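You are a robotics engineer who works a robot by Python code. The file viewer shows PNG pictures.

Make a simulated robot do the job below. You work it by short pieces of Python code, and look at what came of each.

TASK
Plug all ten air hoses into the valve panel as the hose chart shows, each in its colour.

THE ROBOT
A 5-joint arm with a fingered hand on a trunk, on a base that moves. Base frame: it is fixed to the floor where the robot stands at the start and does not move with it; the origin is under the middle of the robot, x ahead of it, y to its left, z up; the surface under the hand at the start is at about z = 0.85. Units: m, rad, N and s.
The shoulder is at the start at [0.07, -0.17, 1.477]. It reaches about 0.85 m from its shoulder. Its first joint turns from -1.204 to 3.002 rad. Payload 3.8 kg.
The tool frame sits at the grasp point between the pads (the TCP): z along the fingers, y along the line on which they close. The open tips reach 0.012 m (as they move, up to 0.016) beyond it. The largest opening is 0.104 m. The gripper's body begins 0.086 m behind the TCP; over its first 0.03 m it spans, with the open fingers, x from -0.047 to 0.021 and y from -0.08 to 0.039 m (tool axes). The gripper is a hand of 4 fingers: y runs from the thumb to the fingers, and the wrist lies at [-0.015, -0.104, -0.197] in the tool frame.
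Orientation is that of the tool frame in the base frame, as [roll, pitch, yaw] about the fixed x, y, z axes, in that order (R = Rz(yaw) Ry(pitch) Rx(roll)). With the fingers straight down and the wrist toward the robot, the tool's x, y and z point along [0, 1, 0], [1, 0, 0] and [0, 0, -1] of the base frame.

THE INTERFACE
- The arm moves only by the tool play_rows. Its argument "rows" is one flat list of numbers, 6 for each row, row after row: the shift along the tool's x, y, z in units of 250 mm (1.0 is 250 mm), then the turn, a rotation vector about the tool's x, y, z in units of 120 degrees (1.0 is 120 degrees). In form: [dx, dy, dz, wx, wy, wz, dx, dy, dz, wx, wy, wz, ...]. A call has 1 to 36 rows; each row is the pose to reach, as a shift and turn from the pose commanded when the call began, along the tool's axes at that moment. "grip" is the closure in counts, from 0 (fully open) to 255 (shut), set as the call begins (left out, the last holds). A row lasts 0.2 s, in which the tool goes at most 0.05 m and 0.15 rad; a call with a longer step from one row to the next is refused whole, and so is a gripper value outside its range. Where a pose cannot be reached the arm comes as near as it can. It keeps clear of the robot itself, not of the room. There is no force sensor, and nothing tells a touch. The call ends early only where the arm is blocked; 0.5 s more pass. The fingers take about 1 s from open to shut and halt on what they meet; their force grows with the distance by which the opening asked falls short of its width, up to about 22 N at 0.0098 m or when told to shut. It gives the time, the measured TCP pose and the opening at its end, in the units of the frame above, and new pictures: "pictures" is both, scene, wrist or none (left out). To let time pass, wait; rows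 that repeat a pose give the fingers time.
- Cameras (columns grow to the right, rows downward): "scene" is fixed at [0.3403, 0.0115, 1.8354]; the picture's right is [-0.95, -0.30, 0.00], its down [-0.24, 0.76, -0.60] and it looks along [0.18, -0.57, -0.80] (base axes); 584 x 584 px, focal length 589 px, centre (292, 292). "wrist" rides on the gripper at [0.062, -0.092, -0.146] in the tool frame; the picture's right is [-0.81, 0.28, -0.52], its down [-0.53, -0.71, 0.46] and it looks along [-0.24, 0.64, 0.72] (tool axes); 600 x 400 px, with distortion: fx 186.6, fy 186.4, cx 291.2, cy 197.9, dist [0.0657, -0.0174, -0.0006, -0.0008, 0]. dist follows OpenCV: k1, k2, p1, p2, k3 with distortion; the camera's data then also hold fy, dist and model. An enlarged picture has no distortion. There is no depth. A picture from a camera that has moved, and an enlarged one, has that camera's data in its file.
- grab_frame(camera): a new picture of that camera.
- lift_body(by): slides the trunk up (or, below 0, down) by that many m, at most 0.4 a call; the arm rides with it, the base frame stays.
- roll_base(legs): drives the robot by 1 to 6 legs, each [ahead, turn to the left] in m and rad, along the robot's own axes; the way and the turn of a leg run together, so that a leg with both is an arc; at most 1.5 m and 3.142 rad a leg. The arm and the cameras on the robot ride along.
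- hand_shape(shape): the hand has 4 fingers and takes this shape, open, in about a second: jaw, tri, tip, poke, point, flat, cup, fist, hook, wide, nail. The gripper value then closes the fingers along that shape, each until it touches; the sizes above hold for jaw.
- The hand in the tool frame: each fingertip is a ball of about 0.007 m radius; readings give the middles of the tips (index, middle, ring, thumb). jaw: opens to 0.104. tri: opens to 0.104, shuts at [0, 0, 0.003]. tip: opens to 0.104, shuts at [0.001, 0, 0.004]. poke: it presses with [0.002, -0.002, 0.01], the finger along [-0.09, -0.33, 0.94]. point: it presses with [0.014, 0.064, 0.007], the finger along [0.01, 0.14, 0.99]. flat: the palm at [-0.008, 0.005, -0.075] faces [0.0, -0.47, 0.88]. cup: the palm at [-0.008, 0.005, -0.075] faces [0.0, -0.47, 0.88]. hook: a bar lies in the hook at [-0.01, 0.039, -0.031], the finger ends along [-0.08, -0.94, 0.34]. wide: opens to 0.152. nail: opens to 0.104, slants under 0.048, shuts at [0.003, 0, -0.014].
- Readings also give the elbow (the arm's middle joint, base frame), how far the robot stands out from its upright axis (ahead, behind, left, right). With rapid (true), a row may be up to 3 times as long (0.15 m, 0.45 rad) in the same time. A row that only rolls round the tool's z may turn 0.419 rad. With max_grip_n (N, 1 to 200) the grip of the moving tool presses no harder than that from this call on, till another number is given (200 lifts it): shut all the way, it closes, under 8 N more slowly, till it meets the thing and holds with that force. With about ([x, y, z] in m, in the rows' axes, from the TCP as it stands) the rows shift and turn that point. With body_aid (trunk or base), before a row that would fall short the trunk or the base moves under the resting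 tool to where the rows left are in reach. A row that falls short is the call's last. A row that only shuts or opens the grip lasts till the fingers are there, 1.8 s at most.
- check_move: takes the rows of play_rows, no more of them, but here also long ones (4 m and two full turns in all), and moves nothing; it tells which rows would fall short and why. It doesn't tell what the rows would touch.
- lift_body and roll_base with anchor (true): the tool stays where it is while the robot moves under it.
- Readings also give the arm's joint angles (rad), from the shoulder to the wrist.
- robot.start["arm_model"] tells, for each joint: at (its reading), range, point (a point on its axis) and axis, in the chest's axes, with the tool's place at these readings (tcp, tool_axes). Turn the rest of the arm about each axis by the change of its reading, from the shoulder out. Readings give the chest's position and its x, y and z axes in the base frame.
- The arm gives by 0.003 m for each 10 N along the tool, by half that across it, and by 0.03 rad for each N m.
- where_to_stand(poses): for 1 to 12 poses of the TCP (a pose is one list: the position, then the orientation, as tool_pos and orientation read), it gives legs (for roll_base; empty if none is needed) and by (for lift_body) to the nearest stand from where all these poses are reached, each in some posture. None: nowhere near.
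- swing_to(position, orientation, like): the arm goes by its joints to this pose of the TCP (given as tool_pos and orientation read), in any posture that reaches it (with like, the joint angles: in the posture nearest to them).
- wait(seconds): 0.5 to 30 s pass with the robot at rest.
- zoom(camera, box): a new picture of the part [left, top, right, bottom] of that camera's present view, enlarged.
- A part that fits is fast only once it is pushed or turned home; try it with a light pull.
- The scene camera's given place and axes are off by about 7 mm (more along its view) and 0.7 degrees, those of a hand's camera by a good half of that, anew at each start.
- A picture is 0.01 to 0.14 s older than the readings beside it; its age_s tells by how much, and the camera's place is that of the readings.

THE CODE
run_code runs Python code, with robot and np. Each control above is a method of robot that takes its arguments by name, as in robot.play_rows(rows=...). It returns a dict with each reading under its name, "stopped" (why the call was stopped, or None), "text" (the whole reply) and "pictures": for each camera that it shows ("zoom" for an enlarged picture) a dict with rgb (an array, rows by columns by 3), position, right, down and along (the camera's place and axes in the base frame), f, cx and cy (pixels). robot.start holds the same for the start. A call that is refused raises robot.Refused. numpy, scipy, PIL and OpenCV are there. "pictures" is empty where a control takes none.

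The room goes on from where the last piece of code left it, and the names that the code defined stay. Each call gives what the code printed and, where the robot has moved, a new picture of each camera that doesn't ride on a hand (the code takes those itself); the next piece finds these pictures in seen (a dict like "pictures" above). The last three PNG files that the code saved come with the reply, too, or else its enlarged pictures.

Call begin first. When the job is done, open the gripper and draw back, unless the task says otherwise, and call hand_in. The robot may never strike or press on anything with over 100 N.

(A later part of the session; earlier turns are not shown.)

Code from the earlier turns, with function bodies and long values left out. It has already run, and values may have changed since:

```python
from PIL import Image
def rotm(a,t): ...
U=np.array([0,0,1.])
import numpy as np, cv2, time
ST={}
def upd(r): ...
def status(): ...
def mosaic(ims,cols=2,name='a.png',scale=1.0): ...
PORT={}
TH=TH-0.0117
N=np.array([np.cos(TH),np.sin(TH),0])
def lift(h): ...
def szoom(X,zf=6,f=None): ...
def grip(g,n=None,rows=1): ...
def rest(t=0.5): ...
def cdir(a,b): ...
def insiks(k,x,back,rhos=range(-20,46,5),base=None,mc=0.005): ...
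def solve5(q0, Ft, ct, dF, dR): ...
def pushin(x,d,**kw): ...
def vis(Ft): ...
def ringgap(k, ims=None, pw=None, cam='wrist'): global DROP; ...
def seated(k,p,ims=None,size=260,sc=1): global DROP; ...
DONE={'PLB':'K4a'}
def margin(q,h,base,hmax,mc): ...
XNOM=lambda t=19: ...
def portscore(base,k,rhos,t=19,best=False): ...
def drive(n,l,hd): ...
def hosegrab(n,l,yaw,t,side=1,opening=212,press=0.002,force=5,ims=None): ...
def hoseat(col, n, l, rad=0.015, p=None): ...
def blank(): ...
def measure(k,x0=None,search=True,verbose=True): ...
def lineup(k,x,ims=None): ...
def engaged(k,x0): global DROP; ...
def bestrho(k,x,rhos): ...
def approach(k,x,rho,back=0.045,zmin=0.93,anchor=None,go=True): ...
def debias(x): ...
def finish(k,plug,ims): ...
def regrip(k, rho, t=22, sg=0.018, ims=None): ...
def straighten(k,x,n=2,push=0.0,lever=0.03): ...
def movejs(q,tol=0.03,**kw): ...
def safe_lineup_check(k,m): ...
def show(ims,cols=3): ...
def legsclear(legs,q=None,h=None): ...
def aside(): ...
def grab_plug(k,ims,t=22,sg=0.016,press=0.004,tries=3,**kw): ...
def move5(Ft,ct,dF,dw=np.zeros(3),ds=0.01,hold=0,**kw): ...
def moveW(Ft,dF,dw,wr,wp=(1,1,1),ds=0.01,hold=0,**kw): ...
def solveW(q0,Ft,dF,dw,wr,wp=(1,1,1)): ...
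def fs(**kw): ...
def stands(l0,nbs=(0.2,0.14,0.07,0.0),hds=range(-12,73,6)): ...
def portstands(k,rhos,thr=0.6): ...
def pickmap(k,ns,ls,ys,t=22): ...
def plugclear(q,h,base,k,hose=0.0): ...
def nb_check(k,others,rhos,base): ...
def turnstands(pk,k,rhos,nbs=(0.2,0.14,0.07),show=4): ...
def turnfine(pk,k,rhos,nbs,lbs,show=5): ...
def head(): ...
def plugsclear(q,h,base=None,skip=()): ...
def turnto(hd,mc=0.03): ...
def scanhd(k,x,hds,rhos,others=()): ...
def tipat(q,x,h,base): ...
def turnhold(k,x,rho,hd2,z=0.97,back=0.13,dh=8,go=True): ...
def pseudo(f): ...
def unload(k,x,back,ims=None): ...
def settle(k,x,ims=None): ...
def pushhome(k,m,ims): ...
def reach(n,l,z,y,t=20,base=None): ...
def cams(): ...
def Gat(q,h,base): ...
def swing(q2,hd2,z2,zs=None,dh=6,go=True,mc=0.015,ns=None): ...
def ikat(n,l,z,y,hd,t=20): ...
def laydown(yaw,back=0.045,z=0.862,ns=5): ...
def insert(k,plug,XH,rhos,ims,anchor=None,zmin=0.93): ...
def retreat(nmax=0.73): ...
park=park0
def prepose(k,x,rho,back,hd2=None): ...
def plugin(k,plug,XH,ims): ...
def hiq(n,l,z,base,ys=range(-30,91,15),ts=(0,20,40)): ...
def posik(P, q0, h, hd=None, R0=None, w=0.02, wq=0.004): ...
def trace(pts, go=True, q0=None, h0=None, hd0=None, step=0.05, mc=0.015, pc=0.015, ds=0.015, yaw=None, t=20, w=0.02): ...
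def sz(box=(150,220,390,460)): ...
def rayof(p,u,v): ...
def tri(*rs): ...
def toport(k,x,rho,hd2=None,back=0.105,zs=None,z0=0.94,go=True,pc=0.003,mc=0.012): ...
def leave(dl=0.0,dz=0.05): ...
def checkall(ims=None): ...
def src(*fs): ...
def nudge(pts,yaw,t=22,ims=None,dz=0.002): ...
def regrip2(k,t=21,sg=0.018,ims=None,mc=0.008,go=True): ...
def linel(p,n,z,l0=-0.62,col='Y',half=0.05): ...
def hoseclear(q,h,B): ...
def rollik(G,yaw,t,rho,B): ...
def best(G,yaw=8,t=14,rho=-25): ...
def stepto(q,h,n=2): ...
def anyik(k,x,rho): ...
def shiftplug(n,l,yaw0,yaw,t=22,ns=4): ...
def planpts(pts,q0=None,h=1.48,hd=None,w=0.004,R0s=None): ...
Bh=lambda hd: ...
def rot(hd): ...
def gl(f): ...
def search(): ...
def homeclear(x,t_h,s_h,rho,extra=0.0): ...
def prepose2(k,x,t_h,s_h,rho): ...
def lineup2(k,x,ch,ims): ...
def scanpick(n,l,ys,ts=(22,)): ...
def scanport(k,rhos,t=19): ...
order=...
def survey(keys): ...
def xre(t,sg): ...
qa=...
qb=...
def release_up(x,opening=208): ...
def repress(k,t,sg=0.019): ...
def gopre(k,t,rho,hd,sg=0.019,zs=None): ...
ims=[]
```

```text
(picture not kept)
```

```python
blank()
ims=[]
try:
    trace([(0.60,-0.52,1.10,1.48,None),(0.72,-0.54,1.17,1.44,None)],mc=0.02,pc=0.01,ds=0.02,w=0.005,yaw=0,t=22,step=0.06)
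    survey(['SIL','LOA','LOB','PLA','PLB'])
    gopre('SIL',22,0,head(),zs=1.15)
    survey(['LOA','LOB'])
    repress('SIL',22)
finally: show(ims,6)
```

```text
to [ 0.6  -0.52  1.1   1.48 10.58] q [-0.75  1.27  2.04 -1.48  2.73] err 0.000 clear 0.166 table plugs 0.225 SIL yaw 6 tilt 31
  to [ 0.72 -0.54  1.17  1.44 10.58] q [-0.45  1.36  1.94 -1.42  2.63] err 0.000 clear 0.163 sil plugs 0.130 SIL yaw 15 tilt 45
SIL gap 1.07 off [ 0.1 -0.1] ang [-1.7 -0.1] rms 0.13 used 0.98 loc 8 dist 0.33
LOA gap 0.33 off [ 0.1 -0. ] ang [-1.3 -0.4] rms 0.10 used 0.94 loc 8 dist 0.37
LOB gap -0.05 off [-0.  -0.1] ang [-0.8 -0.1] rms 0.11 used 0.84 loc 8 dist 0.40
PLA gap -0.12 off [ 0.1 -0. ] ang [-0.1 -0.2] rms 0.08 used 0.83 loc 8 dist 0.43
PLB gap 0.23 off [ 0.  -0.1] ang [-1.9  0.6] rms 0.12 used 0.81 loc 8 dist 0.46
[ 0.76  0.92  1.32 -1.65  1.35] 1.2548172101344819 1.117196644622152
  hd 11 h 1.389 clear 0.137 plugs 0.095 SIL G [ 0.72 -0.54  1.17] .. [ 0.74 -0.57  1.15]
  hd 11 h 1.364 clear 0.119 plugs 0.076 SIL G [ 0.74 -0.57  1.15] .. [ 0.76 -0.59  1.15]
  hd 11 h 1.344 clear 0.102 plugs 0.062 SIL G [ 0.76 -0.59  1.15] .. [ 0.77 -0.61  1.15]
  hd 11 h 1.327 clear 0.086 plugs 0.051 SIL G [ 0.77 -0.61  1.15] .. [ 0.79 -0.61  1.15]
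  hd 11 h 1.310 clear 0.069 plugs 0.043 SIL G [ 0.79 -0.61  1.15] .. [ 0.81 -0.6   1.15]
  hd 11 h 1.255 clear 0.045 plugs 0.010 SIL G [ 0.81 -0.6   1.15] .. [ 0.83 -0.59  1.12]
tcp(T) [ 0.8322 -0.5879  1.1066] q [ 0.763  0.918  1.323 -1.653  1.34 ] h 1.253 base(T) [ 0.1897 -0.0355] hd 10.6 w 0.0205
LOA gap 0.08 off [0. 0.] ang [-1.   0.2] rms 0.08 used 0.89 loc 11 dist 0.26
LOB gap -0.15 off [ 0. -0.] ang [-0.3  0.4] rms 0.06 used 0.95 loc 11 dist 0.28
SIL gap 0.17 off [ 0.1 -0. ] ang [-0.3  1.3] rms 0.07 used 0.93 loc 11 dist 0.20
  [ 21.7  -0.8 -10.7] [-0.  -0.2 -0. ] 11 ('muf', 0.048) (np.float64(0.0818), 'LOA')
  [  7.6   0.5 -11.2] [-0.   0.  -0.3] 9 ('muf', 0.04) (np.float64(0.0704), 'LOA')
  [6.7 0.8 0.3] [ 0.  -0.   0.2] 6 ('muf', 0.034) (np.float64(0.0715), 'LOB')
  err [-0.2 -0.6 -0.2] 3 (np.float64(0.12), 21.8, array([-0.1,  1.7]))
  w 0.0052 (np.float64(0.05), 19.1, array([-1.2,  2.1]))
   (np.float64(0.06), 19.6, array([-1.2,  2.2]))
pressed (np.float64(-0.07), 21.6, array([ 1.3, -0.5]))
pressed (np.float64(-0.02), 20.4, array([ 1.6, -1.2]))
eased (np.float64(-0.24), 22.7, array([-0.5,  0.2]))
pulled (np.float64(0.15), 16.1, array([-2.9,  1.8]))
   (np.float64(-0.21), 22.4, array([ 1.3, -0.5]))
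eased (np.float64(-0.15), 21.0, array([-0.8,  0.5])) 0.0044
SIL gap -0.02 off [0. 0.] ang [-1.3  0.2] rms 0.06 used 0.95 loc 10 dist 0.20
at 4704 s; pictures: scene, a.png
```

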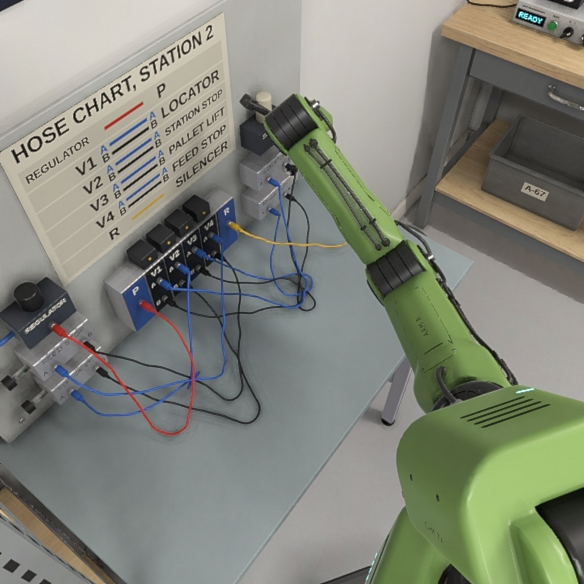

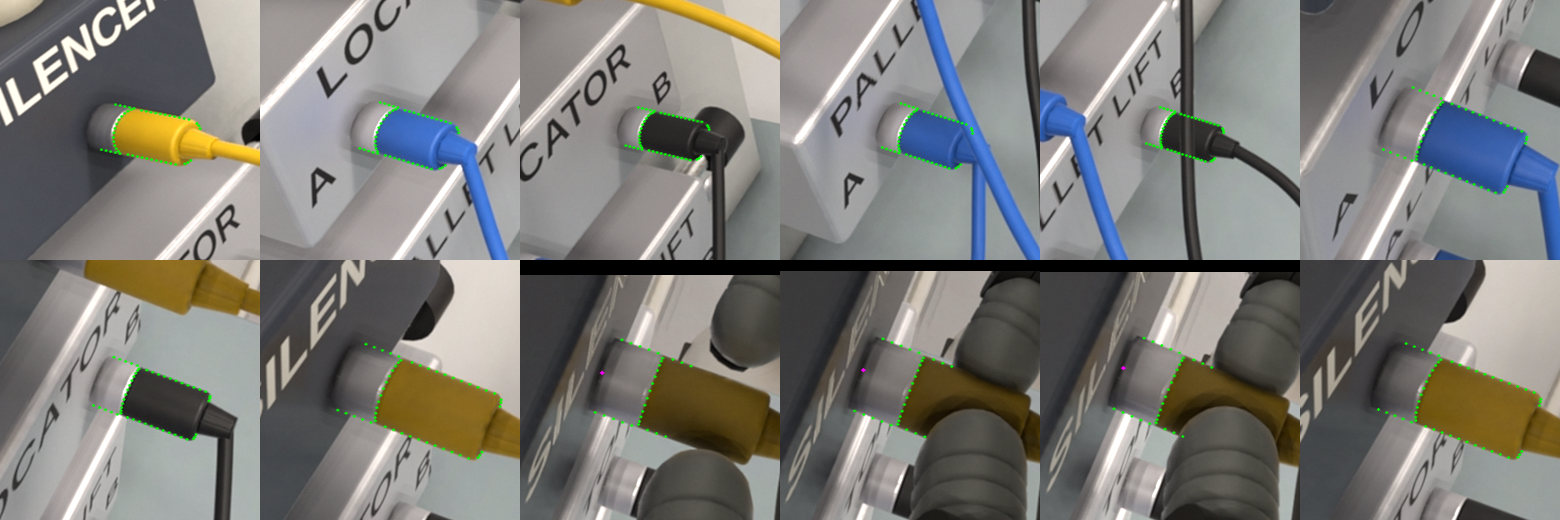

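```python
blank()
ims=[]
trace([(0.80,-0.58,1.17,1.31,None),(0.70,-0.55,1.18,1.40,None),(0.56,-0.54,1.10,1.48,None)],mc=0.008,pc=-0.005,ds=0.02,w=0.005,step=0.04)
park()
upd(robot.roll_base(legs=[[-0.22,0.0]])); grip(0,200); rest(2); status()
robot.wait(seconds=10)
for k in order: print(k,DONE[k],seated(k,szoom(PORT[k]-0.012*N)))
Image.fromarray(mosaic([sz([0,10,270,280]),sz([0,250,280,530]),sz([150,100,400,350])],3) if False else np.hstack([sz([0,10,270,280]),sz([10,230,280,500]),sz([140,100,390,350])])).save('a.png')
```

```text
to [ 0.8  -0.58  1.17  1.31 10.57] q [ 0.74  0.94  1.39 -1.82  1.33] err 0.000 clear 0.042 sil plugs 0.037 SIL yaw -0 tilt 18
  to [ 0.7  -0.55  1.18  1.4  10.57] q [ 0.05  1.13  1.9  -1.89  1.51] err 0.000 clear 0.084 muf plugs 0.091 SIL yaw 12 tilt 28
  to [ 0.56 -0.54  1.1   1.48 10.57] q [-0.45  1.05  1.96 -1.86  1.73] err 0.000 clear 0.178 muf plugs 0.157 SIL yaw 11 tilt 27
tcp(T) [ 0.291  -0.6062  1.0116] q [-1.005  1.302  1.902 -1.251  2.206] h 1.477 base(T) [-0.019  -0.0744] hd 10.6 w 0.0963
REG R1a gap 0.34 off [0. 0.] ang [-0.9  0. ] rms 0.07 used 1.00
FDA B2b gap 0.04 off [-0.  0.] ang [-0.  -0.2] rms 0.06 used 0.94
FDB K1a gap 0.02 off [0.1 0. ] ang [-0.1  0. ] rms 0.13 used 0.82
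STA B1b gap 0.16 off [ 0. -0.] ang [-0.6 -0.1] rms 0.08 used 0.90
STB K2a gap 0.46 off [ 0. -0.] ang [0.3 0.1] rms 0.05 used 0.93
P R1b gap 0.32 off [-0.  0.] ang [ 0.1 -0.8] rms 0.12 used 0.98
V1A B4b gap 0.02 off [-0.   0.1] ang [0.6 0.5] rms 0.16 used 0.96
V1B K3b gap 0.09 off [ 0. -0.] ang [-0.1 -0.6] rms 0.14 used 0.94
V2A B1a gap 0.15 off [0.1 0. ] ang [-0.3  0.4] rms 0.19 used 0.98
V2B K2b gap 0.19 off [ 0. -0.] ang [-0.4  0. ] rms 0.14 used 0.84
V3A B3a gap 0.03 off [0.1 0. ] ang [-0.   0.1] rms 0.20 used 0.90
V3B K4b gap 0.39 off [-0.  0.] ang [-0.2 -0.5] rms 0.12 used 0.90
V4A B2a gap 0.01 off [ 0.1 -0. ] ang [-0.7  0.5] rms 0.15 used 0.98
V4B K1b gap 0.05 off [ 0.1 -0.1] ang [-0.8 -0.1] rms 0.16 used 0.92
R Y1a gap -0.02 off [-0.1  0. ] ang [-0.4  0.1] rms 0.11 used 0.99
SIL Y1b gap 0.10 off [ 0. -0.] ang [-1.   0.7] rms 0.14 used 0.99
LOA B4a gap 0.22 off [ 0.1 -0.1] ang [-1.1  0.1] rms 0.08 used 0.88
LOB K3a gap 0.05 off [-0.1  0.1] ang [-1.4  1.4] rms 0.17 used 0.85
PLA B3b gap -0.10 off [ 0. -0.] ang [-0.1  0.1] rms 0.08 used 0.83
PLB K4a gap 0.21 off [ 0.2 -0.2] ang [-1.6  0.4] rms 0.11 used 0.81
at 4780 s; pictures: scene, a.png
```

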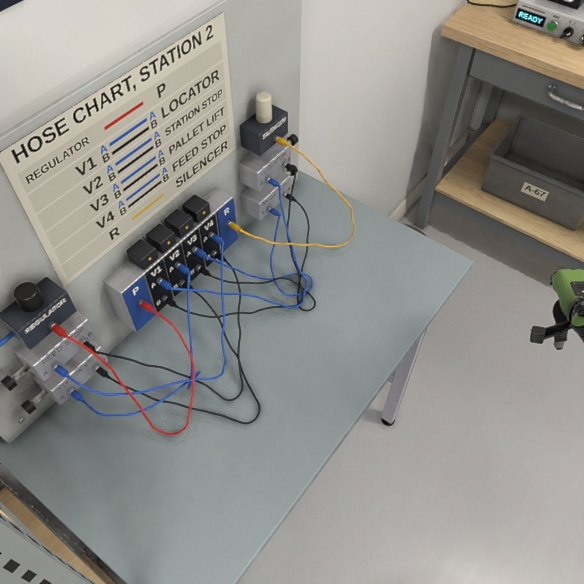

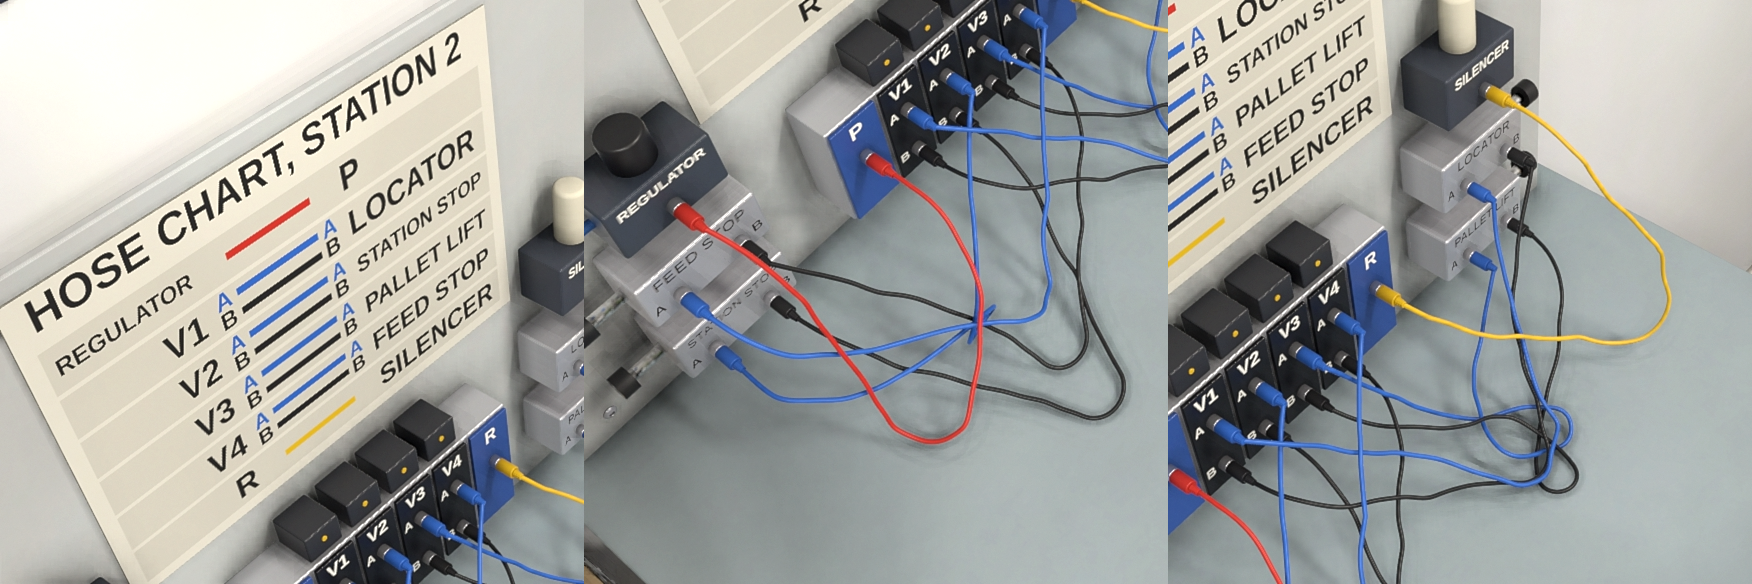

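Request:
hand_in()

```text
Handed in.
```

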